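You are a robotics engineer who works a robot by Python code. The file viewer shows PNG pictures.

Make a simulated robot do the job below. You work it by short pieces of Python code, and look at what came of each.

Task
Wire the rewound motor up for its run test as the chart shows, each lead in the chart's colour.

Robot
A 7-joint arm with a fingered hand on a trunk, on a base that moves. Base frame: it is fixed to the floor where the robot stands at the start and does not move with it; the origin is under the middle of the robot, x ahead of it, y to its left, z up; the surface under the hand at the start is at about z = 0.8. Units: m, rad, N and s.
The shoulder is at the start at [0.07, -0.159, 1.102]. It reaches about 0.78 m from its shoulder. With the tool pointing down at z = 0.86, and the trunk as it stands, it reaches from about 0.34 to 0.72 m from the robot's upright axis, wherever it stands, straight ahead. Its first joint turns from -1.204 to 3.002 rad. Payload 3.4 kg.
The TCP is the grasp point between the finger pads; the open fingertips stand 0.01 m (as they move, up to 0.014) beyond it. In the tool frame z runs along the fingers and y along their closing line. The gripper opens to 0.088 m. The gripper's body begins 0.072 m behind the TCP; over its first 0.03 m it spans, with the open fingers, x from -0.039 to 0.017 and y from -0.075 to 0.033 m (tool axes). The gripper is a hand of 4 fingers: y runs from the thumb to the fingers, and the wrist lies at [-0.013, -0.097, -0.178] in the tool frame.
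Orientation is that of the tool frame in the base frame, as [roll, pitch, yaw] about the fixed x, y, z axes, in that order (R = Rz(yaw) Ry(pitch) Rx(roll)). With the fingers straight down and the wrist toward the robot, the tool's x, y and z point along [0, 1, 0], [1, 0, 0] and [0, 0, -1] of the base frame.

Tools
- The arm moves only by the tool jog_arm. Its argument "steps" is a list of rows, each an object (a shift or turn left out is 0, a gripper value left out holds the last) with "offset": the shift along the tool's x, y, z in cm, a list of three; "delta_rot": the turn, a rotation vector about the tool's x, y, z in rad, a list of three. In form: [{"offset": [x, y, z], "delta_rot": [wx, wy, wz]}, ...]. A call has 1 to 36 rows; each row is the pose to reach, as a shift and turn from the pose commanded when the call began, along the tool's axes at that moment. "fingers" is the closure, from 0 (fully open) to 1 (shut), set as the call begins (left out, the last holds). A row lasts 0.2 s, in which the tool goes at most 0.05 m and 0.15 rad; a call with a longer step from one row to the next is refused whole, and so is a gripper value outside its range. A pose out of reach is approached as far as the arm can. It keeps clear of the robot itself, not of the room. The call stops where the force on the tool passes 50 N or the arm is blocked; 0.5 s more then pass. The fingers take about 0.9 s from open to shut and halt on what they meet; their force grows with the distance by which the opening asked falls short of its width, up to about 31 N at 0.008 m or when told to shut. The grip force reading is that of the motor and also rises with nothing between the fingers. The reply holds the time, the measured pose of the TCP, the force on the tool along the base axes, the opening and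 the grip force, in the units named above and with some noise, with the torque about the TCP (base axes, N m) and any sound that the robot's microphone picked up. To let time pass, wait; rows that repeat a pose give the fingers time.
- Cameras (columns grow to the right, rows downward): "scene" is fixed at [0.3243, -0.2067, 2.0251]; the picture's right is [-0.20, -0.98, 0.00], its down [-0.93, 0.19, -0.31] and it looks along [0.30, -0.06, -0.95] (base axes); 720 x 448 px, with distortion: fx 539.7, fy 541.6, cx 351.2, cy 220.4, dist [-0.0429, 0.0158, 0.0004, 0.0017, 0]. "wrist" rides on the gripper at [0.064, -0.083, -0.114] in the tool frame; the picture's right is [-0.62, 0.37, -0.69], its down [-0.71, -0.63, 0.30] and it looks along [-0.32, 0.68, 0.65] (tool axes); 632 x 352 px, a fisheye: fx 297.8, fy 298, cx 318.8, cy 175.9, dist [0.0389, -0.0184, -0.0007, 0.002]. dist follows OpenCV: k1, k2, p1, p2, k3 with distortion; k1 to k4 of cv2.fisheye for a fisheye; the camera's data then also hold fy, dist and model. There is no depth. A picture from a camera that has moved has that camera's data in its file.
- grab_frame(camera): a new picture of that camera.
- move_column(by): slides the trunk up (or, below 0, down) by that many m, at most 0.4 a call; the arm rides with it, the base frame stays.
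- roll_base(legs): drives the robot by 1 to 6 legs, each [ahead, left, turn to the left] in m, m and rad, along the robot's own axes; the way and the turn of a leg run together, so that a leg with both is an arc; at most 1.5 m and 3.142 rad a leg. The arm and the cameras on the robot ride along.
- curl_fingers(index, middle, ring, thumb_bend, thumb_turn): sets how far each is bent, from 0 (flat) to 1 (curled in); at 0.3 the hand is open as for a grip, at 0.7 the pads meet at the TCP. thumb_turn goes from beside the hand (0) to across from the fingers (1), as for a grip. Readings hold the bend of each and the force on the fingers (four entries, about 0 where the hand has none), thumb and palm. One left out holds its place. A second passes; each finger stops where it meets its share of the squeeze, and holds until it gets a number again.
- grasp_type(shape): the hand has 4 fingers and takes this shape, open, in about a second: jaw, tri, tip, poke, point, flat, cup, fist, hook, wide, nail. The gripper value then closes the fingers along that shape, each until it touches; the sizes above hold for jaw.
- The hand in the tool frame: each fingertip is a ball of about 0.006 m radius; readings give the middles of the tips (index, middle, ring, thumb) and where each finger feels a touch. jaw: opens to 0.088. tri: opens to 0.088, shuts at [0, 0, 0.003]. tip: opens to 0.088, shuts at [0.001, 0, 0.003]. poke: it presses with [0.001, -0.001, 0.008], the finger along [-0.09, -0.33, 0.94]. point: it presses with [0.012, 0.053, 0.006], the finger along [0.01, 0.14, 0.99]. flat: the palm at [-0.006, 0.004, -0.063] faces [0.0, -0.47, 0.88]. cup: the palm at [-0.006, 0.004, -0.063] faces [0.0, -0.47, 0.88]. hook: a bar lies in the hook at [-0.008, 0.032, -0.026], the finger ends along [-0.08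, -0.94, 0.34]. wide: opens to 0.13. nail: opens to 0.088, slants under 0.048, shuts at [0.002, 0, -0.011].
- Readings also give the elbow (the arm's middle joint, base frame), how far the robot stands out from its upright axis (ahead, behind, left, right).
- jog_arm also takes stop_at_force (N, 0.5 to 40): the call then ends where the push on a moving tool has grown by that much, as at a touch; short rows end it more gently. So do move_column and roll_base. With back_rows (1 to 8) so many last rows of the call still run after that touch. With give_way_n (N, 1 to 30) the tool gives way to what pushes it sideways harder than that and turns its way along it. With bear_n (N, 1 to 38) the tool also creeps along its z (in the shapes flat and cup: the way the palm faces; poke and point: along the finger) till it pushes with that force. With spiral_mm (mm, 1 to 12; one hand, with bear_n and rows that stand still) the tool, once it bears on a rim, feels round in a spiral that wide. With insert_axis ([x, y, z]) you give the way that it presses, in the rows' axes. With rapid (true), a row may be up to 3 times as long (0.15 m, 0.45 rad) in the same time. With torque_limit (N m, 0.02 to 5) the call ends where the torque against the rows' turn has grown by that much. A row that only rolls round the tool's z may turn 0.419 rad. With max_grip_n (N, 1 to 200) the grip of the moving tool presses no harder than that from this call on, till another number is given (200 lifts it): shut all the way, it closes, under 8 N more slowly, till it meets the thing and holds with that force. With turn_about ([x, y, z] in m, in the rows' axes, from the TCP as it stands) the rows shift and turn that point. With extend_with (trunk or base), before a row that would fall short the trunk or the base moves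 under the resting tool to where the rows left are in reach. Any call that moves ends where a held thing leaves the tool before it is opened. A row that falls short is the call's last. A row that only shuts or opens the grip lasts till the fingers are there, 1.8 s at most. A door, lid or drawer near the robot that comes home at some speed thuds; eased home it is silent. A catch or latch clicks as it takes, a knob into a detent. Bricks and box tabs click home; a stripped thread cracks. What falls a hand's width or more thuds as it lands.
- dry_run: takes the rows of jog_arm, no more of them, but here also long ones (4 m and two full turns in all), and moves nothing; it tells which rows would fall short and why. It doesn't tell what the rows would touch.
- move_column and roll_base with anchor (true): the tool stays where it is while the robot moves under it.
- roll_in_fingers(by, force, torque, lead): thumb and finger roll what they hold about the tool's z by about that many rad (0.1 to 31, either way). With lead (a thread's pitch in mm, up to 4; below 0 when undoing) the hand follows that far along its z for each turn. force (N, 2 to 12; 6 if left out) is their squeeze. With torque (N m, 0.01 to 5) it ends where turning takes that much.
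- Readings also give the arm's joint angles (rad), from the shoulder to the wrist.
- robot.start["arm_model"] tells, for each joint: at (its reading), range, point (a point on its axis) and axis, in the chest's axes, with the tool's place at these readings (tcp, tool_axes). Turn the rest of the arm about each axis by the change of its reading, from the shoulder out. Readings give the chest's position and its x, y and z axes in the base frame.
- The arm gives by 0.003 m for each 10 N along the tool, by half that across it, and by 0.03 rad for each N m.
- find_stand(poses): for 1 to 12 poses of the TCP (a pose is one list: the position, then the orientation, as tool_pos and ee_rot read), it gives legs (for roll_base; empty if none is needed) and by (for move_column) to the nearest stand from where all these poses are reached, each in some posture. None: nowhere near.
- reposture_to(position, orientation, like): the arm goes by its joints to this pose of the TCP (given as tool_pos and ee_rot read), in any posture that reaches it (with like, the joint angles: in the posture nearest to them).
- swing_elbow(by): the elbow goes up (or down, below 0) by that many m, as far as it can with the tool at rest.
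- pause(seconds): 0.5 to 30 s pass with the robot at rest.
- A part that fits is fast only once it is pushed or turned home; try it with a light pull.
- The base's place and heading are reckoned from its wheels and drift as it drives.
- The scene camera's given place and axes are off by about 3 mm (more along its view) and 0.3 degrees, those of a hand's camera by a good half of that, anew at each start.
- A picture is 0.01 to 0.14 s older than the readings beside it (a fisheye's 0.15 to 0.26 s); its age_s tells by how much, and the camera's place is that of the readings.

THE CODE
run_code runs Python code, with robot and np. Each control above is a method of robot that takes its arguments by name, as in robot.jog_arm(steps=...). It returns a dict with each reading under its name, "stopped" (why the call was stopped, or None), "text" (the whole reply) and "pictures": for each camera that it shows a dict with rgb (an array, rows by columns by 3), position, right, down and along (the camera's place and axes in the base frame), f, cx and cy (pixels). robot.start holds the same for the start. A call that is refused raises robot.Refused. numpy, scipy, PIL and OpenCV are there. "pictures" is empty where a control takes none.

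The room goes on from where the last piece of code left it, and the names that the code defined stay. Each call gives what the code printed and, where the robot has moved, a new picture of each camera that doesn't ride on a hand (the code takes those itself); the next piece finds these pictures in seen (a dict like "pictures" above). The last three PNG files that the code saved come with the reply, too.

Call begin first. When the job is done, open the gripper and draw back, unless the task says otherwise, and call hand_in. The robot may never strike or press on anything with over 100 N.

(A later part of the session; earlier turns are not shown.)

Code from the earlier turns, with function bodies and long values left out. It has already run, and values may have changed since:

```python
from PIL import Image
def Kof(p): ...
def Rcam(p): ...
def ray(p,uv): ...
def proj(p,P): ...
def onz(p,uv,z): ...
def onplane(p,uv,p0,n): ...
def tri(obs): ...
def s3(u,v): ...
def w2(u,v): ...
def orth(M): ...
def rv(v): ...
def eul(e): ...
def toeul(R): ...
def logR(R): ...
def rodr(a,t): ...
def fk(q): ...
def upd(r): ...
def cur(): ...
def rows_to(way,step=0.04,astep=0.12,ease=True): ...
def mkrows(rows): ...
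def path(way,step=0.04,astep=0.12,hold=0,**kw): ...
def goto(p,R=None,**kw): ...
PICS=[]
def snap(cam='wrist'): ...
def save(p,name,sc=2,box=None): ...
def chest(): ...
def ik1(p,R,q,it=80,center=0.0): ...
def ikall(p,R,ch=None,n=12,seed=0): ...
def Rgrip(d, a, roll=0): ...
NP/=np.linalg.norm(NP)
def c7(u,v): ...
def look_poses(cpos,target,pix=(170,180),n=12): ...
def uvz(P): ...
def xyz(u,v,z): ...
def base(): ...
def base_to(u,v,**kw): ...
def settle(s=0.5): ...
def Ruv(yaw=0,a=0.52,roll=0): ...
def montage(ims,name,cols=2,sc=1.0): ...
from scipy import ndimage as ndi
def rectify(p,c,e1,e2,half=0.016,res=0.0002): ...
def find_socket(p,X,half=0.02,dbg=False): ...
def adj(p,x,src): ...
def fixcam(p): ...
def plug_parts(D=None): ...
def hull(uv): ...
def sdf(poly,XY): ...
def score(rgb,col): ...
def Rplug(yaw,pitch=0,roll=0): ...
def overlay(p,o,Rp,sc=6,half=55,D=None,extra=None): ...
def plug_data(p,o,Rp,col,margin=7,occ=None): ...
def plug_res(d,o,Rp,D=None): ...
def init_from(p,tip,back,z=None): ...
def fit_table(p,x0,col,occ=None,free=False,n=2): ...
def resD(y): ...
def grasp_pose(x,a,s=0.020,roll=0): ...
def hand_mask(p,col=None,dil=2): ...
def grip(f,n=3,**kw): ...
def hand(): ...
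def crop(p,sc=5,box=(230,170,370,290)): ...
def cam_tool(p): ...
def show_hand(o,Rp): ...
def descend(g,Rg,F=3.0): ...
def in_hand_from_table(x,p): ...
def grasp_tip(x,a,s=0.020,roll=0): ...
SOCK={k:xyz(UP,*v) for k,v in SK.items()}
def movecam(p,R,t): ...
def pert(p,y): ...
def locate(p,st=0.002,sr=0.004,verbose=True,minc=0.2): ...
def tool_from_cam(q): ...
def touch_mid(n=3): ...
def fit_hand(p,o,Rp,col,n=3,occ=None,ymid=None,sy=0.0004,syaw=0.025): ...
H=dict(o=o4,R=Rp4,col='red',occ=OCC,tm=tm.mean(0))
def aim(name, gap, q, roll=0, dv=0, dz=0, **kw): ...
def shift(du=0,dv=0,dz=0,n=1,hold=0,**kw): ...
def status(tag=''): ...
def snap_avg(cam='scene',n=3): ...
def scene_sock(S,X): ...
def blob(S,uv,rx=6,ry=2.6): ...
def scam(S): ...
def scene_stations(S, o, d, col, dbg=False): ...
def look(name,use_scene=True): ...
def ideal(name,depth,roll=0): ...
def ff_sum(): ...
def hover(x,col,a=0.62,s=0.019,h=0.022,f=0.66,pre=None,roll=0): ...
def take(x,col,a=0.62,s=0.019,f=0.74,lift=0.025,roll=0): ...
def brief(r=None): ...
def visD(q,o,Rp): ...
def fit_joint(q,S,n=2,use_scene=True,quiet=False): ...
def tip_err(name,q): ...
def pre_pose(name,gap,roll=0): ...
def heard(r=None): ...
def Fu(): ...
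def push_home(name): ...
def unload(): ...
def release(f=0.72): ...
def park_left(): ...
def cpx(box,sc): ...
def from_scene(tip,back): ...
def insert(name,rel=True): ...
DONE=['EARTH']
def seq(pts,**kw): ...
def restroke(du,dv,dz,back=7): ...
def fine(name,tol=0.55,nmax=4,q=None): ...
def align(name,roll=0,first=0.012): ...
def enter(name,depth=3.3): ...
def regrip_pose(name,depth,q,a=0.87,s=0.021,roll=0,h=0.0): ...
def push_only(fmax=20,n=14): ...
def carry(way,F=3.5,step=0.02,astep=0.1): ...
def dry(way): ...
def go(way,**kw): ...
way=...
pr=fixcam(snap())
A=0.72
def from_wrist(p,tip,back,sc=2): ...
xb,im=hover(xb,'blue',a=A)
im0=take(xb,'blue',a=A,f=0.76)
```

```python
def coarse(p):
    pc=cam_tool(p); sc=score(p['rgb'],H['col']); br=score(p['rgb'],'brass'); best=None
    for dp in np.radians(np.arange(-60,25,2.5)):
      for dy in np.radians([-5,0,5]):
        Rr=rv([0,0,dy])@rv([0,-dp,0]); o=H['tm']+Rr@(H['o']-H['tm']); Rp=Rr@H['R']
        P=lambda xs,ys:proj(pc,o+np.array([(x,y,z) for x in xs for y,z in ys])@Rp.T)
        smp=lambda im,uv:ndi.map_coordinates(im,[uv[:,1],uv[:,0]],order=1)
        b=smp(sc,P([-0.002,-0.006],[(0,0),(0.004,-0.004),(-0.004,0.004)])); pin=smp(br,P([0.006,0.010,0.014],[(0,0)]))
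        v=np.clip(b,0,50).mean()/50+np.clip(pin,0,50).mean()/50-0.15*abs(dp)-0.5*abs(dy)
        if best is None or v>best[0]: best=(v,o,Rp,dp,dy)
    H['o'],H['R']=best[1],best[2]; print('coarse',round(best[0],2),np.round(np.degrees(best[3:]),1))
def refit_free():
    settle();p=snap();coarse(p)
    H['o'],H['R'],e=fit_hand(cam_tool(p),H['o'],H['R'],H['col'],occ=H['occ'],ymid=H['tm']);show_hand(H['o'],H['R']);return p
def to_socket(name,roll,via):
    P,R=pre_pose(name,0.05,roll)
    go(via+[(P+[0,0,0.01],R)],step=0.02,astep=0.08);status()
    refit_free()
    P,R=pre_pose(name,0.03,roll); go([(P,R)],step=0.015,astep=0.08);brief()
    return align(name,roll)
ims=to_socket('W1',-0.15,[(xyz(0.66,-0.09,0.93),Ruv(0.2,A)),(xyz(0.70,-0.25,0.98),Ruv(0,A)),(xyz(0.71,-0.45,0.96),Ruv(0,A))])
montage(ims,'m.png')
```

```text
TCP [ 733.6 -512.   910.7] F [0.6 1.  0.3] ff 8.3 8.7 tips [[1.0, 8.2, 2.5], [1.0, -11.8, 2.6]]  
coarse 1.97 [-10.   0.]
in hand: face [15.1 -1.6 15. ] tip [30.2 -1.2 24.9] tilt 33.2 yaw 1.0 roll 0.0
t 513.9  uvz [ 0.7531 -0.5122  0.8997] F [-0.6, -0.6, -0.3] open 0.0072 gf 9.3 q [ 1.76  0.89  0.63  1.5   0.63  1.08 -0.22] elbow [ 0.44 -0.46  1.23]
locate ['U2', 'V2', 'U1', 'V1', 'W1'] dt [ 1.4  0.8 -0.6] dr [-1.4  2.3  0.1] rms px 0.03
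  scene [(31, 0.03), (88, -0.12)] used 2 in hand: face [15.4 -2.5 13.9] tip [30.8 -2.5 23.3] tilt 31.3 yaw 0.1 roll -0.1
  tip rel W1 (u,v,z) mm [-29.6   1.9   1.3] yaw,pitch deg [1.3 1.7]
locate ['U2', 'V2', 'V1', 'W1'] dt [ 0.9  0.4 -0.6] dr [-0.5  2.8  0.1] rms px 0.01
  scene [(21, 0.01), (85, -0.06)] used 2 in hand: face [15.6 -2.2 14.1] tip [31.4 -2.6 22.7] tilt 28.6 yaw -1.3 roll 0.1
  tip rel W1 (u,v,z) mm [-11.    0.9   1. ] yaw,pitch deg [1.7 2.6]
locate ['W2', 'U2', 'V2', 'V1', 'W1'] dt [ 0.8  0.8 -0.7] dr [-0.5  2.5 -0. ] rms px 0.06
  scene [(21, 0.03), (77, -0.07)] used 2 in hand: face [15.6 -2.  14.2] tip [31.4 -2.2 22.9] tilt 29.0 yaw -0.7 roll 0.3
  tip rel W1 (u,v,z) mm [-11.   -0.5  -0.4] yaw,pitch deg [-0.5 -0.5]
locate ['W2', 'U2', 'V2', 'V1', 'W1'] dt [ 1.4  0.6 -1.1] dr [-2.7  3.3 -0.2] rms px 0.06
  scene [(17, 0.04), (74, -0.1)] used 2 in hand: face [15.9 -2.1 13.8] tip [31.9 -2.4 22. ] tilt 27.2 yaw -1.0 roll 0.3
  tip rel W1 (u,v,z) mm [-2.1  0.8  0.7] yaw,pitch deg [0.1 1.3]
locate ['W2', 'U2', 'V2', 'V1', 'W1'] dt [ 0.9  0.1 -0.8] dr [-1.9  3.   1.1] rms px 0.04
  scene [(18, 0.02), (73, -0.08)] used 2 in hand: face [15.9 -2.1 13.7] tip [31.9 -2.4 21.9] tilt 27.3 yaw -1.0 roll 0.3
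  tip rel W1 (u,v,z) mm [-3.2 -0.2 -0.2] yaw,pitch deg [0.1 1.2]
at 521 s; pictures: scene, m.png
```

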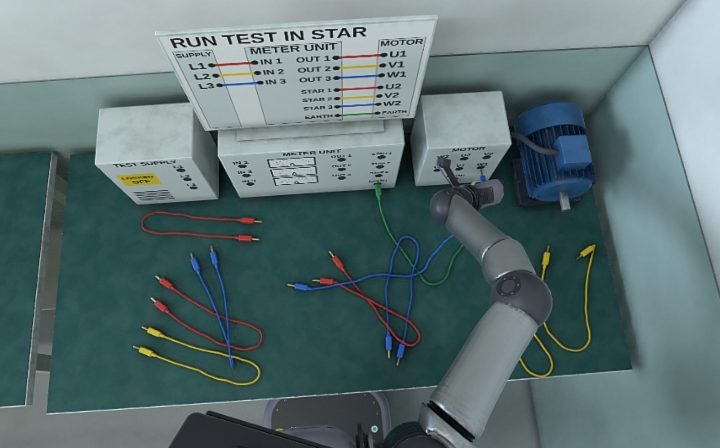

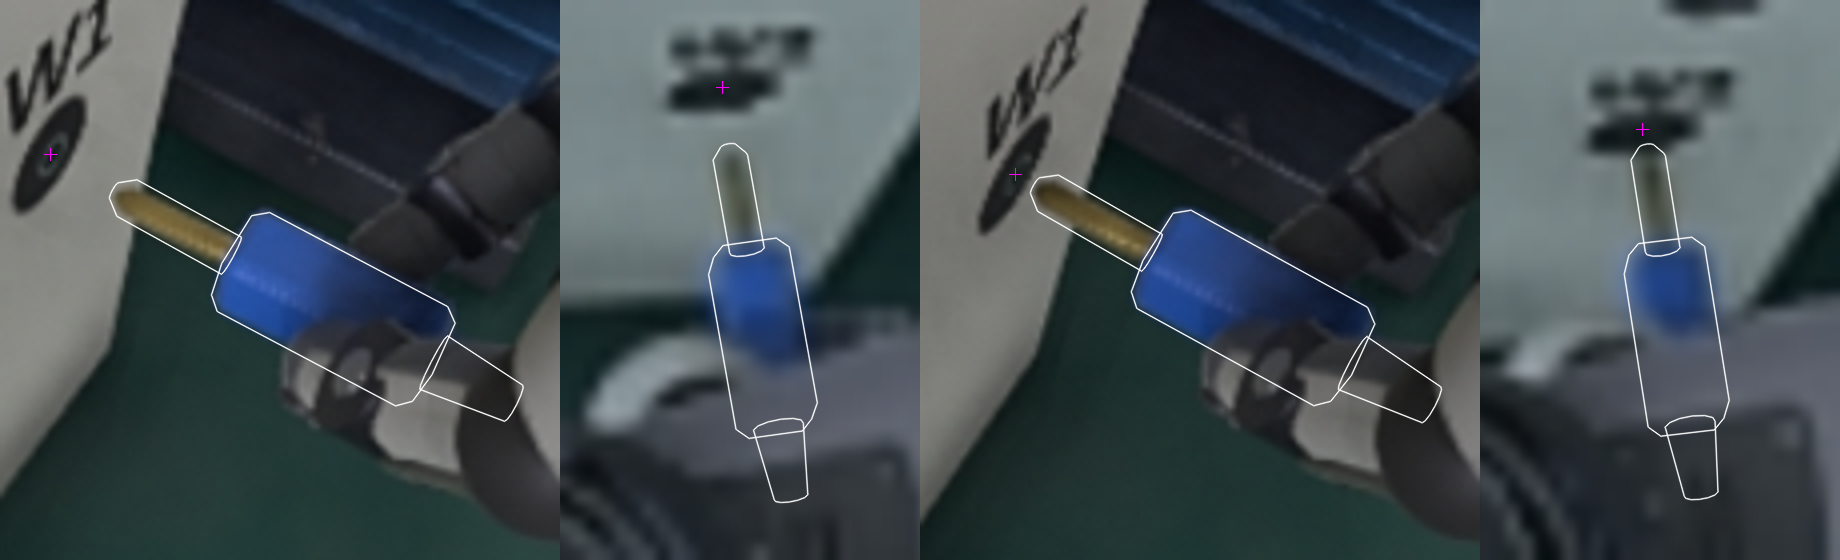

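```python
def seat(name,roll,a=0.85,s=0.021,f=0.74):
    settle();q,ob=locate(snap())
    grip(f,4)
    P,R=regrip_pose(name,0.0118,q,a=a,s=s,roll=roll)
    go([(P,R)],astep=0.06);settle()
    p=snap();q,ob=locate(p); o,Rp=ideal(name,0.0118,roll)
    tt,Rt=tool_from_cam(q); e=Rt.T@(o-NP*s-tt)-[0.001,-0.001,0.003]; print('regrip off',np.round(e*1000,1))
    im=overlay(q,o,Rp,sc=4,half=70,extra=[SOCK[name]])
    if np.linalg.norm(e)>0.0015:
        upd(robot.jog_arm(steps=[{'offset':list(e*100)}]*2))
    r=grip(1.0,8,max_grip_n=8);r=grip(1.0,4,max_grip_n=22);hand()
    sn,im2=push_only()
    return sn,[im,im2]
def insert(name,roll,rel=True):
    ok,im1=enter(name);ims=[im1];sn=False
    if ok:
        a=H['ang']; lev=np.clip(0.034*a,-0.004,0.004); d0=H['err'][0]
        shift(0.002,lev[0],lev[1],n=2)
        shift((10-d0)/1000,n=3,hold=2);status('mid')
        for i in range(4):
            if Fu()<-5.5: break
            shift(0.002,hold=2)
        status('at catch');unload()
        sn,im2=seat(name,roll);ims+=im2
        if sn:
            unload()
            if rel:
                p=release(); ims.append(crop(p,4,(150,150,340,290))); DONE.append(name)
    h=[np.array(Image.fromarray(i).resize((int(i.shape[1]*400/i.shape[0]),400))) for i in ims]
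    save(np.hstack(h)[:,:1990],'m.png',1); return sn
sn=insert('W1',-0.15);print(sn,DONE)
```

```text
enter TCP [ 785.8 -511.4  899.1] F [0.  0.1 0.2] ff 8.5 8.7 tips [[1.5, 8.2, 4.5], [0.0, -12.0, 1.4]]  
locate ['U2', 'V2', 'V1'] dt [ 1.   0.2 -0.7] dr [-1.5  2.2  1.9] rms px 0.02
  scene [(14, 0.03), (78, -0.07)] used 2 in hand: face [16.2 -2.1 13.4] tip [32.5 -2.6 21. ] tilt 25.2 yaw -1.6 roll 0.4
  tip rel W1 (u,v,z) mm [ 3.7 -0.   0.9] yaw,pitch deg [1.  3.2]
IN
mid TCP [ 791.  -510.7  900.5] F [-3.1  0.2 -0.6] ff 19.3 19.1 tips [[0.7, 8.1, 2.7], [1.0, -10.3, 1.1]]  
at catch TCP [ 794.5 -512.2  901.5] F [-7.   0.3 -1.7] ff 18.9 19.5 tips [[0.7, 8.1, 2.7], [0.1, -9.5, 1.9]]  
unloaded TCP [ 793.  -512.   901.1] F [ 2.1 -0.2 -2. ] ff 17.9 18.1 tips [[0.7, 8.1, 2.7], [1.4, -11.2, 2.5]]  
locate ['U2'] dt [ 1.2  0.9 -0.4] dr [ 0.3 -0.3  0.3] rms px 0.0
locate ['W2', 'U2', 'V2', 'V1'] dt [ 2.3  0.2 -0.4] dr [-0.3  2.4  0.9] rms px 0.06
regrip off [ 0.3 -0.   0.9]
open 0.0075 gf 22.3 ff [19.4, 0.0, 0.0, 0.0, 19.3, 0.0] tips [[0.7, 8.5, 2.4], [-6.7, -1.8, -49.0], [0.2, -9.1, 2.3]] touch [[0.0014, 0.0066, 0.0027], None, None, [0.0001, -0.0064, 0.0023]] F [0.11, -0.14, -0.09]
  push 0 [-1.4 -0.1 -0.4] 790.0  [-0.02  0.01 -0.02] [[0.7, 8.5, 2.4], [0.2, -9.1, 2.3]]
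  push 1 [-3.8  0.4  0.1] 791.4  [ 0.03  0.   -0.01] [[0.7, 8.5, 2.4], [0.2, -9.1, 2.3]]
  push 2 [-6.   0.7  0.5] 791.9  [ 0.01 -0.03 -0.04] [[0.7, 8.5, 2.4], [-1.4, -10.2, 1.7]]
  push 3 [-9.4  1.4  0.7] 792.6  [ 0.   -0.01 -0.01] [[0.7, 8.5, 2.4], [-1.4, -10.2, 1.7]]
  push 4 [-10.9   1.2   0. ] 794.2  [-0.02 -0.02 -0.05] [[0.7, 8.5, 2.4], [-1.4, -10.2, 1.7]]
  push 5 [-13.5   2.5   1. ] 794.4  [ 0.02  0.02 -0.08] [[0.7, 8.5, 2.4], [-1.4, -10.2, 1.7]]
  push 6 [-14.1   2.8   1. ] 795.1  [0.02 0.05 0.02] [[0.7, 8.5, 2.4], [-1.4, -10.2, 1.7]]
  push 7 [-12.8   2.4   1. ] 798.6 heard: snap [0.01 0.01 0.04] [[0.7, 8.5, 2.4], [-0.3, -10.1, 2.0]]
  push 8 [-15.8   3.1   0.7] 799.2  [ 0.01 -0.01  0.01] [[0.7, 8.5, 2.4], [-0.5, -10.1, 2.1]]
unloaded TCP [ 795.8 -511.3  897.5] F [ 1.4  2.3 -0.2] ff 18.5 20.7 tips [[0.7, 8.5, 2.4], [3.0, -9.6, 2.4]]  
True ['EARTH', 'MEARTH', 'W1']
at 552 s; pictures: scene, m.png
```

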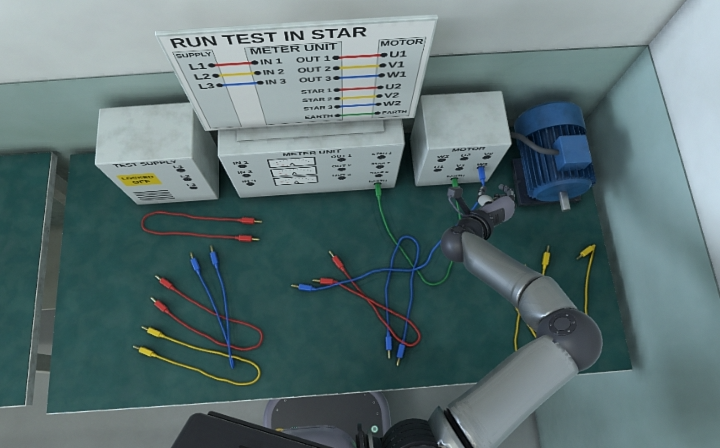

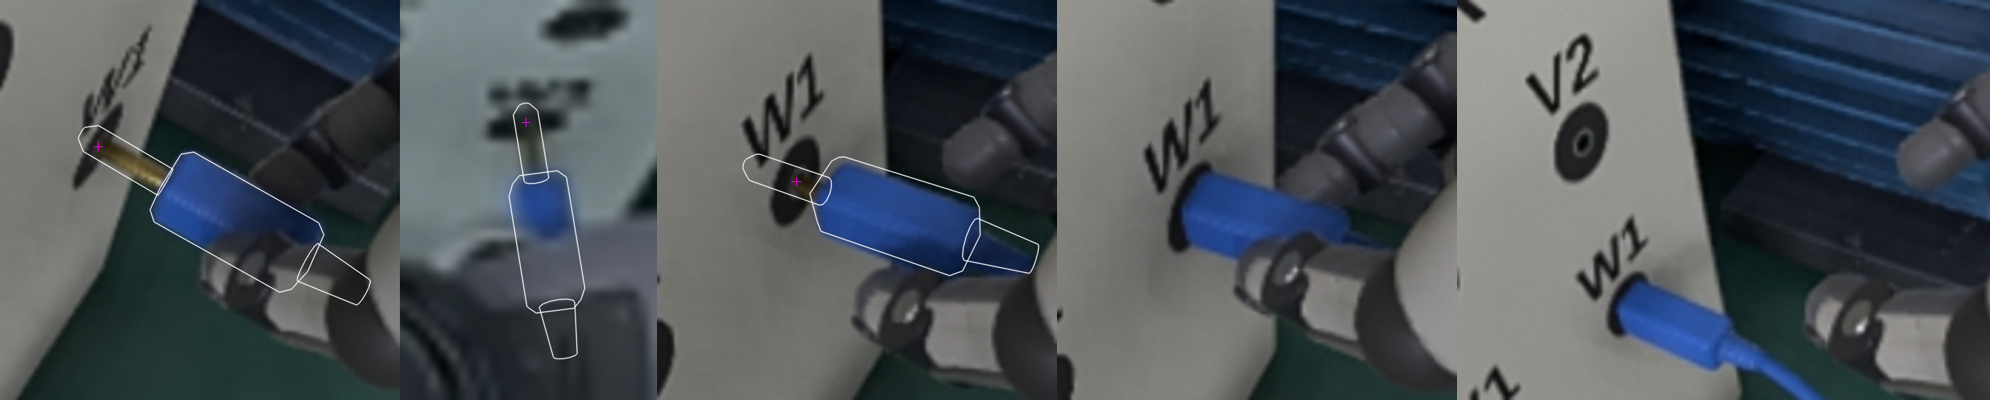

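```python
def push_only(fmax=20,n=14):
    snapped=False;k=0;Fv=np.zeros(3)
    for i in range(n):
        lat=np.clip(Fv[1:],-2,2)*0.0003*(np.abs(Fv[1:])>0.7)
        r=shift(0.002,lat[0],lat[1],hold=2); h=heard(); Fv=uvz(r['mean force']); F=Fv[0]
        print('  push',i,np.round(Fv,1),round(uvz(r['tool_pos'])[0]*1000,1),h,np.round(r['moment'],2),np.round(np.array(r['fingertips'])[[0,3],0]*1000,1).tolist())
        if 'snap' in h: snapped=True
        if snapped:
            k+=1
            if k>=2 and F<-11.5 or k>=4: break
        if F<-fmax or (abs(r['fingertips'][0][0]-r['fingertips'][3][0])>0.007 and not snapped): break
    p=snap(); im=crop(p,4,(220,150,360,290))
    return snapped,im
SG=0.023
S=snap_avg();save(S,'c1.png',8,(270,230,430,340))
xb=from_scene((289,285),(308,288))
g,Rg=grasp_tip(xb,A,SG)
way=[(xyz(0.68,-0.45,0.98),Ruv(0,A)),(g+[0,0,0.09],Rg)];print(dry(way+[(g,Rg)]))
xb,im=hover(xb,'blue',a=A,s=SG,pre=way);brief();save(im,'m.png',1)
```

```text
plug face uvz [ 0.594 -0.071  0.806] yaw rel 77
every row is in reach
hover fit shift mm [ 0.2 -4.4] deg -1.2 rms 0.105 pose err [-0.3 -1.2 -3. ]
t 556.9  uvz [ 0.5882 -0.097   0.8284] F [-0.1, 0.1, -0.4] open 0.0295 gf 0.1 q [ 1.55  0.57  0.62  2.11 -0.28  0.98 -0.03] elbow [ 0.49 -0.39  1.17]
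at 557 s; pictures: scene, c1.png, m.png
```

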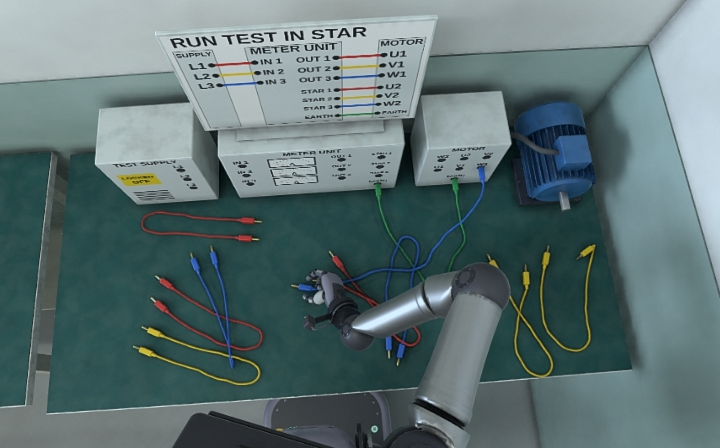

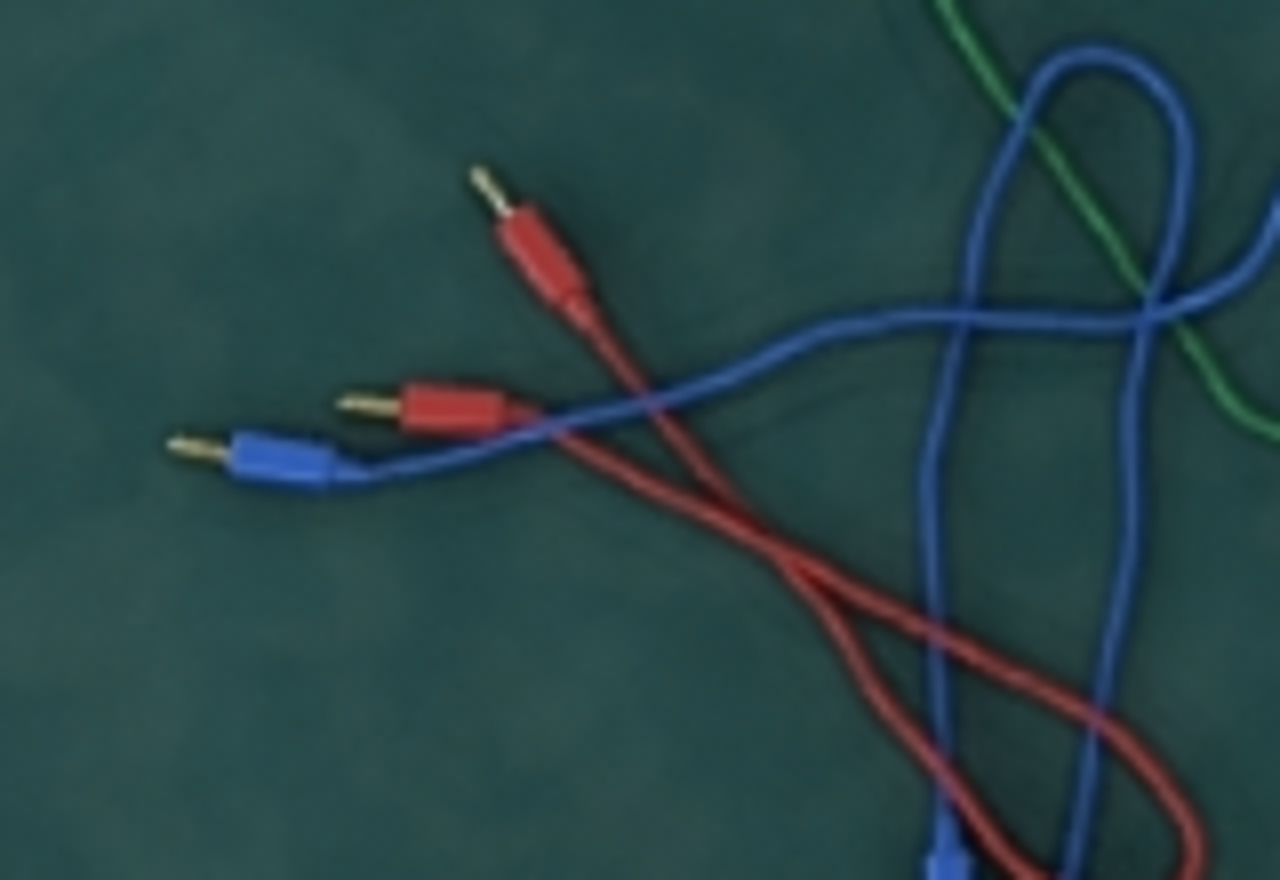

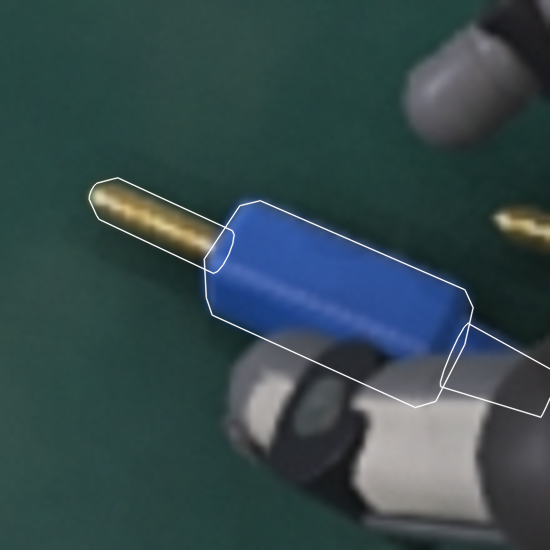

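```python
im0=take(xb,'blue',a=A,s=0.021,f=0.76)
ims=to_socket('OUT3',0,[(xyz(0.60,-0.10,0.88),None),(xyz(0.68,-0.16,0.9),Ruv(0.5,A))])
montage(ims+[im0],'m.png')
```

```text
down 0 TCP-g [ 1.4 -0.4  3.2] ff [0.1, 0.0, 2.5, 0.1, 0.1, 0.0]
in hand: face [13.5 -0.  20.7] tip [27.  -0.  32.5] tilt 41.3 yaw 0.0 roll -0.2
open 0.0071 gf 9.4 ff [8.6, 0.1, 0.0, 0.0, 8.6, 0.0] tips [[0.3, 8.4, 2.6], [-6.7, -1.9, -49.9], [0.2, -11.0, 2.4]] touch [[0.0012, 0.0052, 0.003], None, None, [-0.0004, -0.0065, 0.0023]] F [-0.01, 0.01, 0.12]
open 0.0071 gf 8.9 ff [8.5, 0.0, 0.0, 0.0, 8.4, 0.0] tips [[0.3, 8.4, 2.6], [-6.7, -1.9, -49.9], [0.2, -11.0, 2.4]] touch [[0.0012, 0.0049, 0.0034], None, None, [0.0002, -0.0076, 0.0022]] F [0.29, -0.18, -0.04]
in hand: face [12.3 -1.1 21.2] tip [24.8 -1.1 34.1] tilt 45.8 yaw 0.2 roll -0.2
 TCP [ 730.3 -192.2  902.6] F [-0.5  0.2  0.2] ff 8.9 8.9 tips [[0.3, 8.4, 2.6], [0.2, -11.0, 2.4]]  
coarse 2.0 [0. 0.]
in hand: face [12.6 -1.5 20.4] tip [25.6 -1.7 32.8] tilt 43.4 yaw -0.6 roll -0.0
t 571.9  uvz [ 0.7514 -0.1904  0.8894] F [-0.3, -0.3, 0.5] open 0.0075 gf 9.1 q [1.51 0.32 1.04 1.56 0.74 1.63 0.19] elbow [ 0.52 -0.32  1.17]
locate ['OUT1', 'OUT2', 'OUT3', 'STAR2', 'STAR3', 'U1', 'V1'] dt [0.2 0.8 0.4] dr [-0.4  2.4  0.4] rms px 0.04
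  scene [(40, 0.02), (81, -0.06)] used 2 in hand: face [12.7 -2.  19.8] tip [26.1 -2.7 31.8] tilt 41.8 yaw -2.3 roll -0.2
  tip rel OUT3 (u,v,z) mm [-30.8   1.9   0.4] yaw,pitch deg [1.5 1.7]
locate ['OUT1', 'OUT2', 'OUT3', 'STAR2', 'STAR3', 'U1', 'V1'] dt [ 1.3  0.7 -0.2] dr [-1.3  1.6  0.3] rms px 0.06
  scene [(24, 0.04), (84, -0.1)] used 2 in hand: face [12.6 -1.6 20.1] tip [25.4 -1.6 32.8] tilt 44.9 yaw 0.0 roll 0.3
  tip rel OUT3 (u,v,z) mm [-12.   -1.7  -3.3] yaw,pitch deg [-2.4 -3.1]
locate ['OUT1', 'OUT2', 'OUT3', 'STAR2', 'STAR3', 'U1', 'V1'] dt [ 0.8  1.4 -0.7] dr [-1.8  3.2  0.4] rms px 0.05
  scene [(21, 0.01), (87, -0.05)] used 2 in hand: face [12.6 -1.7 20. ] tip [25.5 -1.8 32.5] tilt 44.4 yaw -0.4 roll 0.0
  tip rel OUT3 (u,v,z) mm [-10.   -0.1  -0.2] yaw,pitch deg [0.3 0.4]
locate ['OUT1', 'OUT2', 'OUT3', 'STAR2', 'STAR3', 'V1'] dt [ 0.1  0.6 -0.1] dr [-0.3  1.9 -0.7] rms px 0.06
  scene [(23, -0.01), (85, -0.01)] used 2 in hand: face [12.6 -1.7 19.8] tip [25.5 -1.9 32.4] tilt 44.4 yaw -0.5 roll -0.1
  tip rel OUT3 (u,v,z) mm [-3.6  0.1  0.2] yaw,pitch deg [0.4 0.4]
locate ['OUT1', 'OUT2', 'OUT3', 'STAR2', 'STAR3', 'U1'] dt [ 0.5  0.9 -0.5] dr [-0.6  0.9 -0.8] rms px 0.05
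  scene [(19, -0.0), (86, -0.03)] used 2 in hand: face [12.8 -1.7 19.9] tip [26.  -2.  32.1] tilt 42.7 yaw -0.9 roll -0.1
  tip rel OUT3 (u,v,z) mm [-2.3 -0.6  0.7] yaw,pitch deg [0.7 2.2]
locate ['OUT1', 'OUT2', 'OUT3', 'STAR2', 'STAR3', 'U1'] dt [ 0.4  1.1 -1. ] dr [-1.2  1.2 -1.4] rms px 0.04
  scene [(22, 0.01), (84, -0.04)] used 2 in hand: face [12.8 -1.7 19.9] tip [26.1 -2.  32. ] tilt 42.5 yaw -0.9 roll -0.1
  tip rel OUT3 (u,v,z) mm [-2.8  0.3  0.5] yaw,pitch deg [0.8 2.4]
locate ['OUT1', 'OUT2', 'OUT3', 'STAR2', 'STAR3', 'V1'] dt [-0.4  1.5 -0.4] dr [-1.4  1.4 -0.4] rms px 0.04
  scene [(21, 0.01), (86, -0.06)] used 2 in hand: face [12.6 -1.7 19.9] tip [25.5 -1.9 32.4] tilt 44.2 yaw -0.6 roll -0.0
  tip rel OUT3 (u,v,z) mm [-3.7 -0.1 -0.6] yaw,pitch deg [0.4 0.6]
at 584 s; pictures: scene, m.png
```

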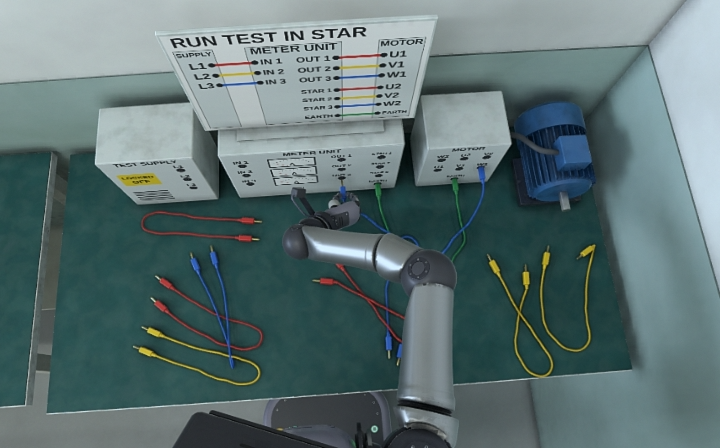

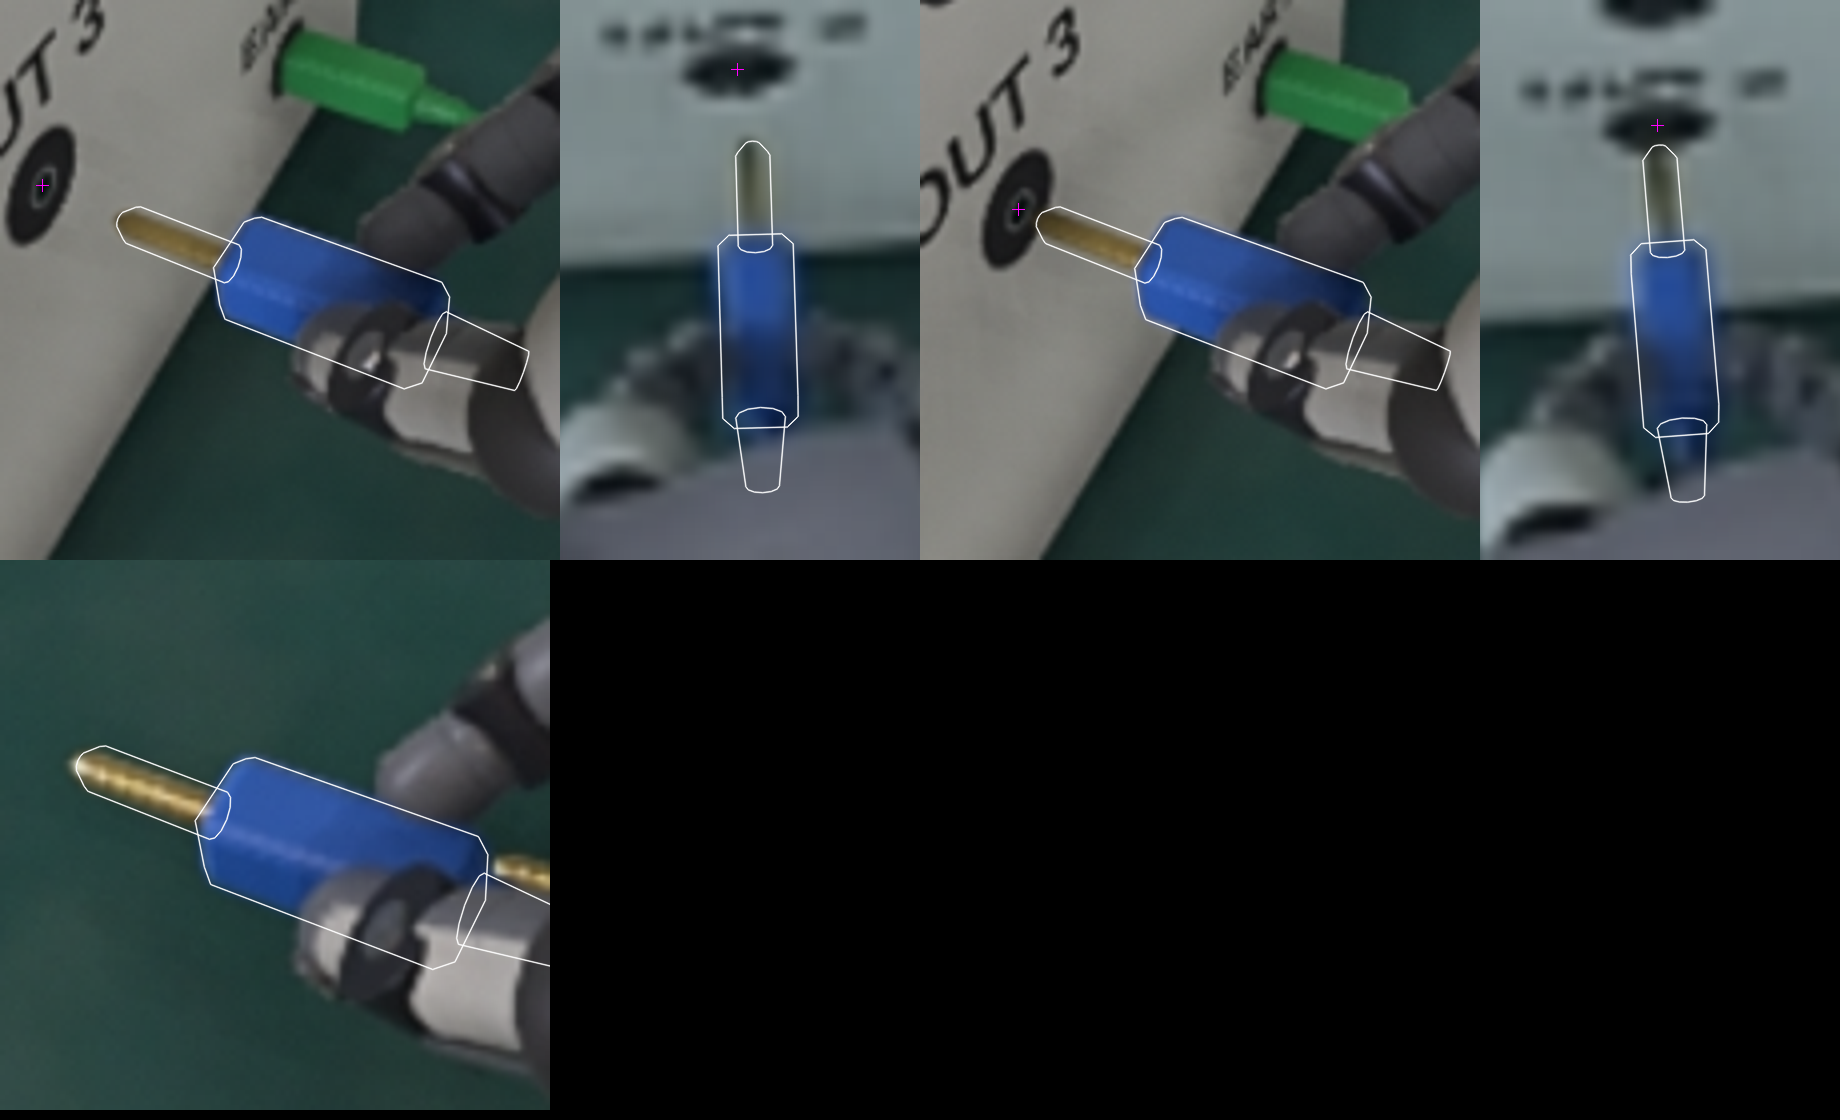

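```python
sn=insert('OUT3',0);print(sn,DONE)
```

```text
enter TCP [ 784.4 -192.3  888. ] F [-0.3  0.4 -0. ] ff 9.0 8.6 tips [[0.3, 8.4, 2.6], [0.2, -11.0, 2.4]]  
locate ['OUT1', 'OUT2', 'OUT3', 'STAR2', 'STAR3'] dt [ 0.3  0.4 -0.8] dr [-1.6  1.1 -1. ] rms px 0.06
  scene [(18, 0.02), (85, -0.06)] used 2 in hand: face [13.2 -1.4 19.7] tip [26.8 -1.5 31.5] tilt 40.7 yaw -0.5 roll -0.3
  tip rel OUT3 (u,v,z) mm [ 3.4 -0.2 -0.2] yaw,pitch deg [0.4 4.1]
IN
mid TCP [ 791.4 -193.   891.7] F [-4.2  0.1  0.4] ff 19.4 19.7 tips [[0.3, 8.4, 2.6], [-0.1, -9.3, 2.3]]  
at catch TCP [ 794.4 -191.5  891.4] F [-6.3  0.1  0.7] ff 19.1 20.1 tips [[0.3, 8.4, 2.6], [-0.1, -9.3, 2.3]]  
unloaded TCP [ 792.6 -191.9  892. ] F [-0.8  1.2 -0.2] ff 11.2 12.0 tips [[0.3, 8.4, 2.6], [0.4, -9.7, 1.8]]  
locate ['OUT1', 'OUT2', 'OUT3', 'STAR2', 'STAR3'] dt [ 0.5  0.6 -0.4] dr [-0.4  2.3  0.4] rms px 0.08
locate ['OUT1', 'OUT2', 'OUT3', 'STAR2', 'STAR3', 'U1'] dt [ 0.3  1.9 -0.1] dr [-0.9  2.  -0. ] rms px 0.09
regrip off [-0.1  0.  -0.1]
open 0.0074 gf 22.2 ff [20.5, 0.0, 0.0, 0.0, 20.0, 0.0] tips [[1.2, 8.0, 2.9], [-6.2, -1.7, -48.8], [-0.2, -10.4, 2.0]] touch [[0.0006, 0.0059, 0.0032], None, None, [-0.0008, -0.007, 0.0012]] F [0.23, -0.89, 0.25]
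  push 0 [-2.4 -0.2 -0.2] 791.8  [ 0.01  0.   -0.04] [1.2, -0.2]
  push 1 [-5.   0.2  0. ] 792.3  [-0.04 -0.02 -0.04] [1.2, -1.0]
  push 2 [-7.  -0.5  0.1] 794.4  [-0.01  0.01 -0.05] [1.2, -1.5]
  push 3 [-8.2 -1.4  0. ] 796.0  [ 0.04  0.01 -0.05] [1.2, -1.2]
  push 4 [-10.6  -0.1   0.2] 796.6  [ 0.    0.04 -0.05] [1.2, 0.5]
  push 5 [-12.2  -0.5   0.2] 797.8  [ 0.06  0.01 -0.06] [1.2, -1.2]
  push 6 [-10.6  -0.2   0. ] 800.4 heard: snap [ 0.01  0.03 -0.03] [1.2, 0.4]
  push 7 [-13.2  -0.5   0.1] 800.8  [ 0.01  0.03 -0.04] [1.2, -0.5]
unloaded TCP [ 798.4 -191.4  885.9] F [-0.7  0.6 -0.1] ff 19.6 20.2 tips [[1.2, 8.0, 2.9], [0.9, -9.9, 1.7]]  
True ['EARTH', 'MEARTH', 'W1', 'OUT3']
at 609 s; pictures: scene, m.png
```

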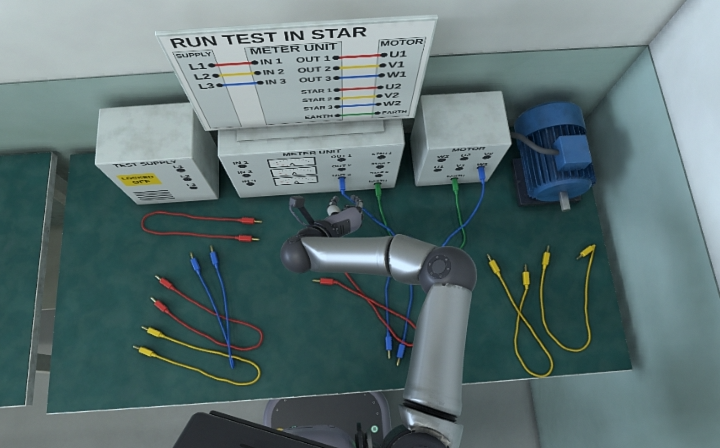

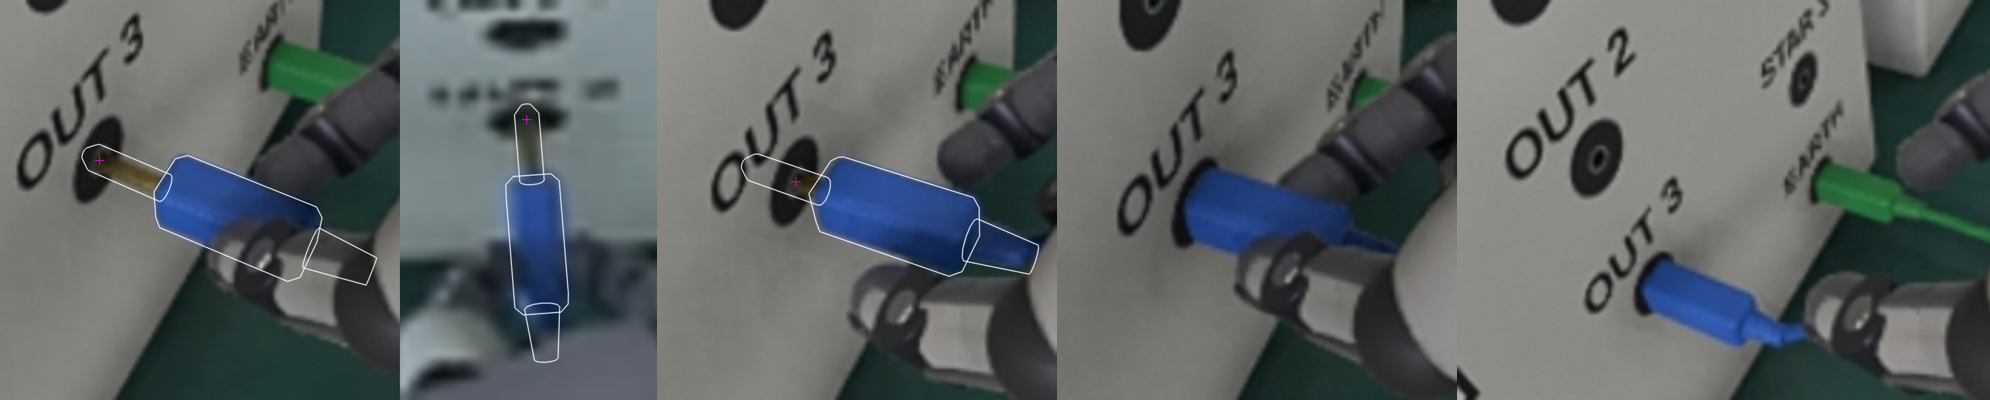

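```python
def go_pick(x,col,via=[],a=None,s=None,f=0.76,auto=True):
    a=a or A; s=s or SG
    g,Rg=grasp_tip(x,a,s); way=via+[(g+[0,0,0.09],Rg)]
    t=dry(way+[(g,Rg)])
    if not t.startswith('every'): print(t); raise RuntimeError('reach')
    x2,im=hover(x,col,a=a,s=s,pre=way);brief()
    if not auto or np.linalg.norm((x2-x)[:2])>0.007 or abs(x2[3]-x[3])>0.2:
        save(im,'m.png',1);save(PICS[-1],'w1.png');print('CHECK');return x2,None
    im0=take(x2,col,a=a,s=s,f=f)
    return x2,[im,im0]
S=snap_avg();save(S,'c1.png',8,(470,230,610,390))
xy=from_scene((488,254),(498,272))
xy,ims0=go_pick(xy,'yellow',via=[(xyz(0.66,-0.3,1.0),Ruv(0,A))])
if ims0: montage(ims0,'m.png')
```

```text
plug face uvz [ 0.621 -0.528  0.806] yaw rel 21
hover fit shift mm [0.6 2.1] deg -0.2 rms 0.119 pose err [0.9 0.4 2.5]
t 614.2  uvz [ 0.5978 -0.5369  0.8339] F [-0.4, 0.2, -0.6] open 0.0279 gf 0.1 q [ 2.06  1.72  0.32  1.87 -0.18  0.64 -0.26] elbow [ 0.23 -0.54  1.16]
down 1 TCP-g [ 1.2 -0.1  1. ] ff [0.0, 0.0, 0.0, 0.1, 1.0, 0.0]
in hand: face [15.5 -0.4 19.8] tip [29.1 -0.3 31.7] tilt 41.4 yaw 0.3 roll -0.2
open 0.007 gf 9.0 ff [8.4, 0.0, 0.1, 0.0, 8.5, 0.0] tips [[1.0, 8.8, 2.9], [-7.3, -2.7, -49.0], [0.7, -10.3, 2.7]] touch [[0.0004, 0.0051, 0.0034], None, None, [0.0012, -0.0065, 0.0035]] F [-0.27, 0.03, 0.13]
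open 0.007 gf 9.2 ff [8.5, 0.0, 0.0, 0.0, 8.4, 0.0] tips [[1.0, 8.8, 2.9], [-7.3, -2.7, -49.0], [0.7, -10.3, 2.7]] touch [[0.0014, 0.0061, 0.0025], None, None, [0.0014, -0.0062, 0.0031]] F [0.11, 0.03, 0.02]
in hand: face [15.9  0.  20.3] tip [28.9  0.2 32.7] tilt 43.5 yaw 0.6 roll 0.4
at 622 s; pictures: scene, c1.png, m.png
```

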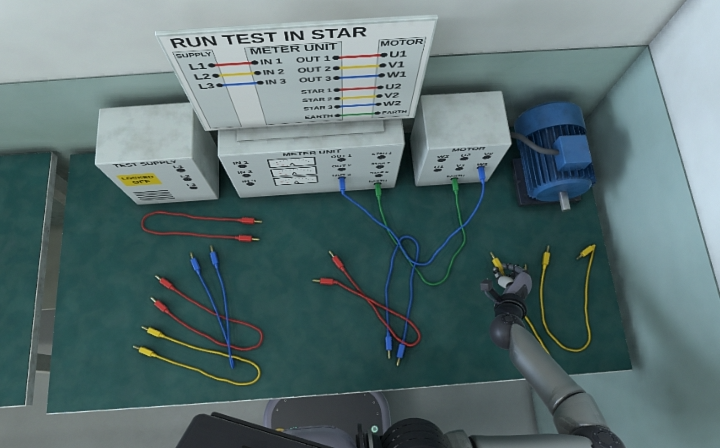

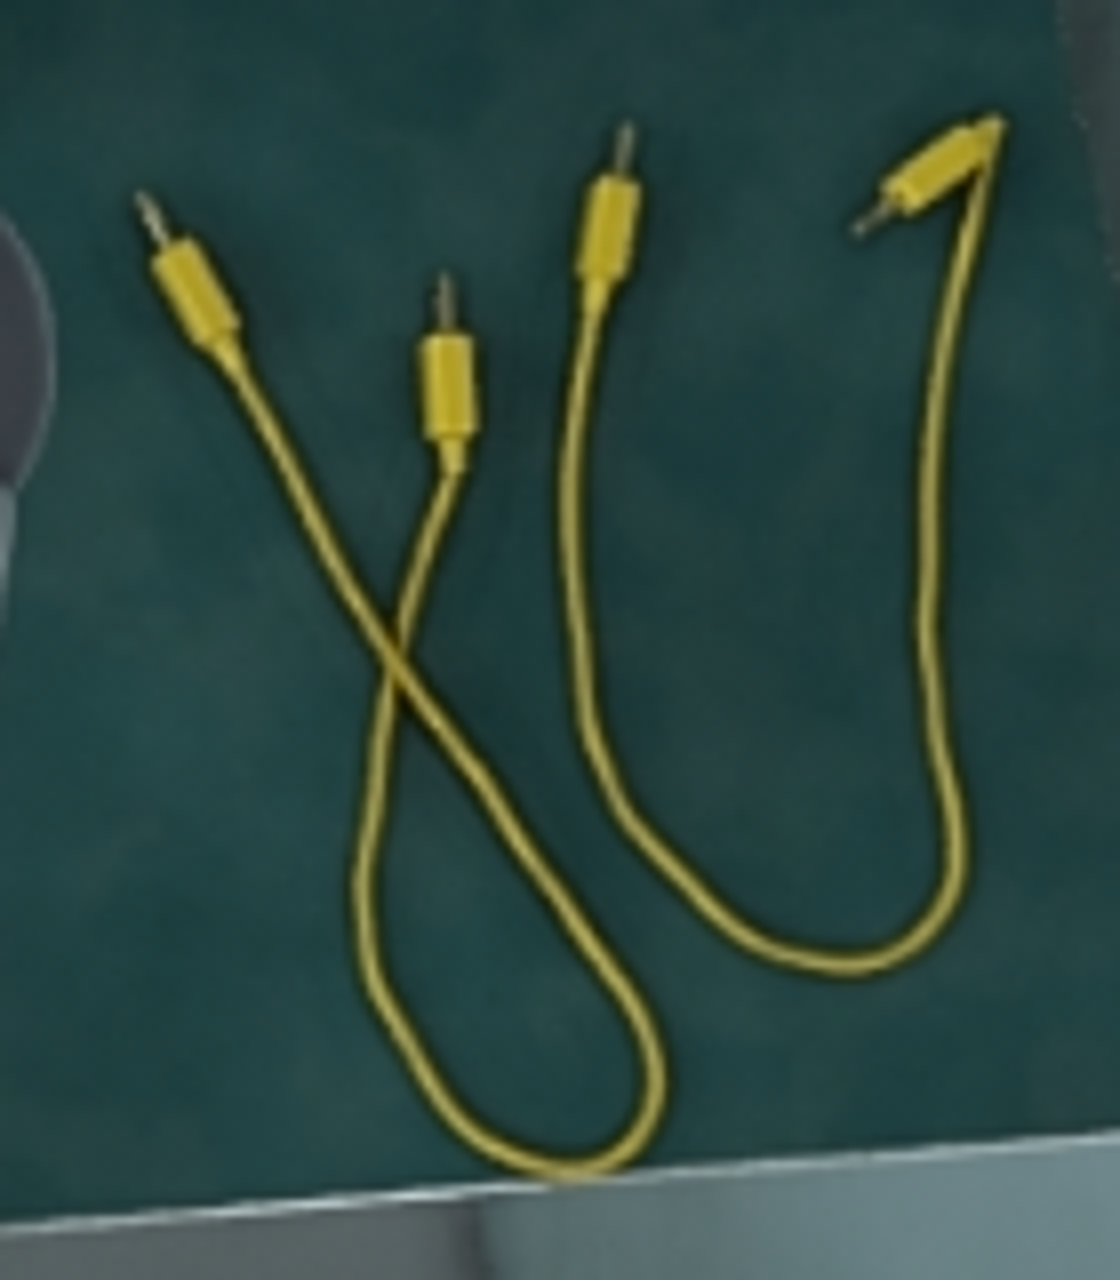

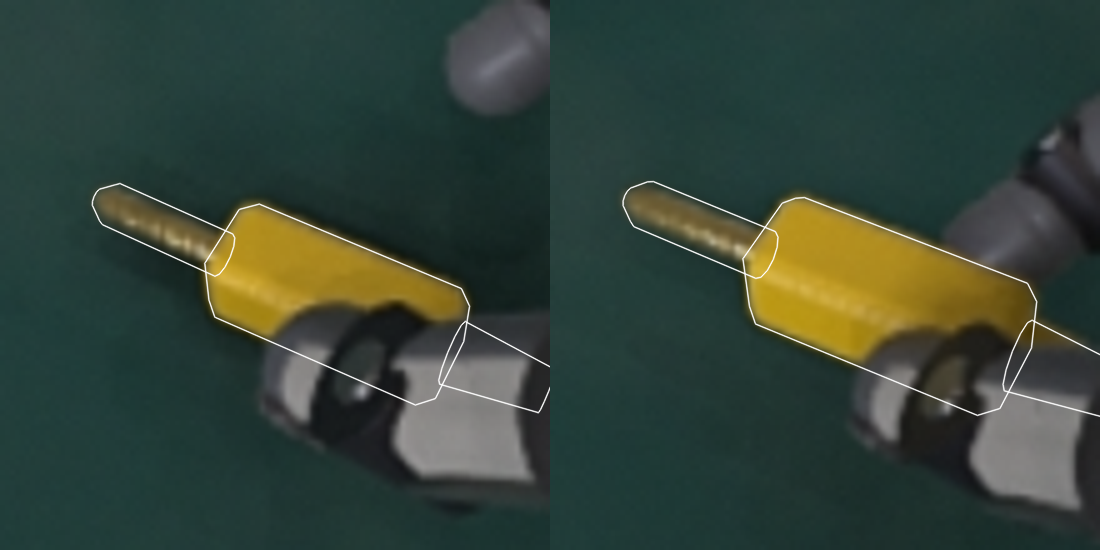

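```python
ims=to_socket('OUT2',0,[(xyz(0.61,-0.52,0.92),None),(xyz(0.66,-0.35,0.96),Ruv(0.3,A))])
montage(ims,'m.png')
```

```text
TCP [ 728.2 -190.4  950.1] F [-0.8 -0.4 -0.5] ff 8.7 8.7 tips [[0.5, 10.1, 3.3], [0.6, -10.1, 1.7]]  
coarse 2.0 [0. 0.]
in hand: face [16.4 -0.3 19.8] tip [29.5 -0.4 32.2] tilt 43.3 yaw -0.2 roll 0.7
t 629.8  uvz [ 0.7493 -0.1895  0.9369] F [0.3, 0.0, -0.3] open 0.0054 gf 8.8 q [1.63 0.37 1.08 1.67 0.81 1.69 0.13] elbow [ 0.52 -0.33  1.19]
locate ['OUT1', 'OUT2', 'STAR1', 'STAR2', 'STAR3', 'W2', 'U2', 'V2', 'V1'] dt [ 1.1  1.3 -0.4] dr [-0.6  2.1  1.9] rms px 0.03
  scene [(17, -0.03), (133, -0.01)] used 2 in hand: face [16.4 -1.6 19. ] tip [30.3 -2.6 30.4] tilt 39.4 yaw -3.2 roll 0.2
  tip rel OUT2 (u,v,z) mm [-29.8   3.5   1. ] yaw,pitch deg [3.  3.8]
locate ['OUT1', 'OUT2', 'STAR1', 'STAR2', 'STAR3', 'U1'] dt [ 1.   0.6 -0.6] dr [-1.8  3.1  1.1] rms px 0.02
  scene [(22, 0.01), (127, -0.03)] used 2 in hand: face [16.2 -0.6 19.9] tip [29.4 -0.7 32.1] tilt 42.7 yaw -0.1 roll 0.4
  tip rel OUT2 (u,v,z) mm [-12.4  -1.4  -2.4] yaw,pitch deg [-3.1 -3.4]
locate ['OUT1', 'OUT2', 'STAR1', 'STAR2', 'STAR3', 'W2', 'U2', 'U1'] dt [ 0.8  1.  -0.8] dr [-1.5  4.3  0.7] rms px 0.05
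  scene [(24, 0.01), (126, -0.05)] used 2 in hand: face [16.3 -0.9 19.6] tip [29.7 -1.2 31.6] tilt 42.0 yaw -1.0 roll 0.2
  tip rel OUT2 (u,v,z) mm [-10.1   0.7   0.5] yaw,pitch deg [0.8 0.4]
locate ['OUT1', 'STAR1', 'STAR2', 'STAR3', 'W2', 'U2', 'U1'] dt [ 0.9  1.3 -0.2] dr [-1.2  1.7  0.4] rms px 0.06
  scene [(20, 0.02), (129, 0.01)] used 2 in hand: face [17.2  0.4 19.4] tip [30.9  0.9 31. ] tilt 40.1 yaw 1.5 roll 0.1
  tip rel OUT2 (u,v,z) mm [-3.  -3.4  1. ] yaw,pitch deg [-1.6  2.2]
locate ['OUT1', 'STAR1', 'STAR2', 'STAR3', 'W2', 'U1'] dt [ 0.   0.9 -0.6] dr [-1.   2.8  0.4] rms px 0.02
  scene [(25, -0.0), (129, -0.04)] used 2 in hand: face [16.8 -0.5 19.3] tip [30.7 -0.7 30.8] tilt 39.4 yaw -0.6 roll -0.1
  tip rel OUT2 (u,v,z) mm [-2.6  2.  -0.7] yaw,pitch deg [0.5 2.9]
locate ['OUT1', 'OUT2', 'STAR1', 'STAR2', 'STAR3', 'W2', 'U1'] dt [ 0.1  0.4 -0. ] dr [-1.6  2.3  0.4] rms px 0.05
  scene [(27, -0.02), (131, -0.0)] used 2 in hand: face [16.5 -0.4 19.5] tip [30.2 -0.5 31.2] tilt 40.4 yaw -0.5 roll 0.1
  tip rel OUT2 (u,v,z) mm [-3.5  0.  -1.1] yaw,pitch deg [0.4 1.9]
locate ['OUT1', 'STAR1', 'STAR2', 'STAR3', 'W2', 'U1'] dt [-0.3  0.5 -1. ] dr [-1.6  2.5 -0.5] rms px 0.05
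  scene [(25, -0.01), (128, -0.01)] used 2 in hand: face [16.7 -0.3 19.7] tip [30.8 -0.7 30.9] tilt 38.6 yaw -1.1 roll -0.1
  tip rel OUT2 (u,v,z) mm [-2.3 -0.1  0.9] yaw,pitch deg [0.9 3.7]
at 641 s; pictures: scene, m.png
```

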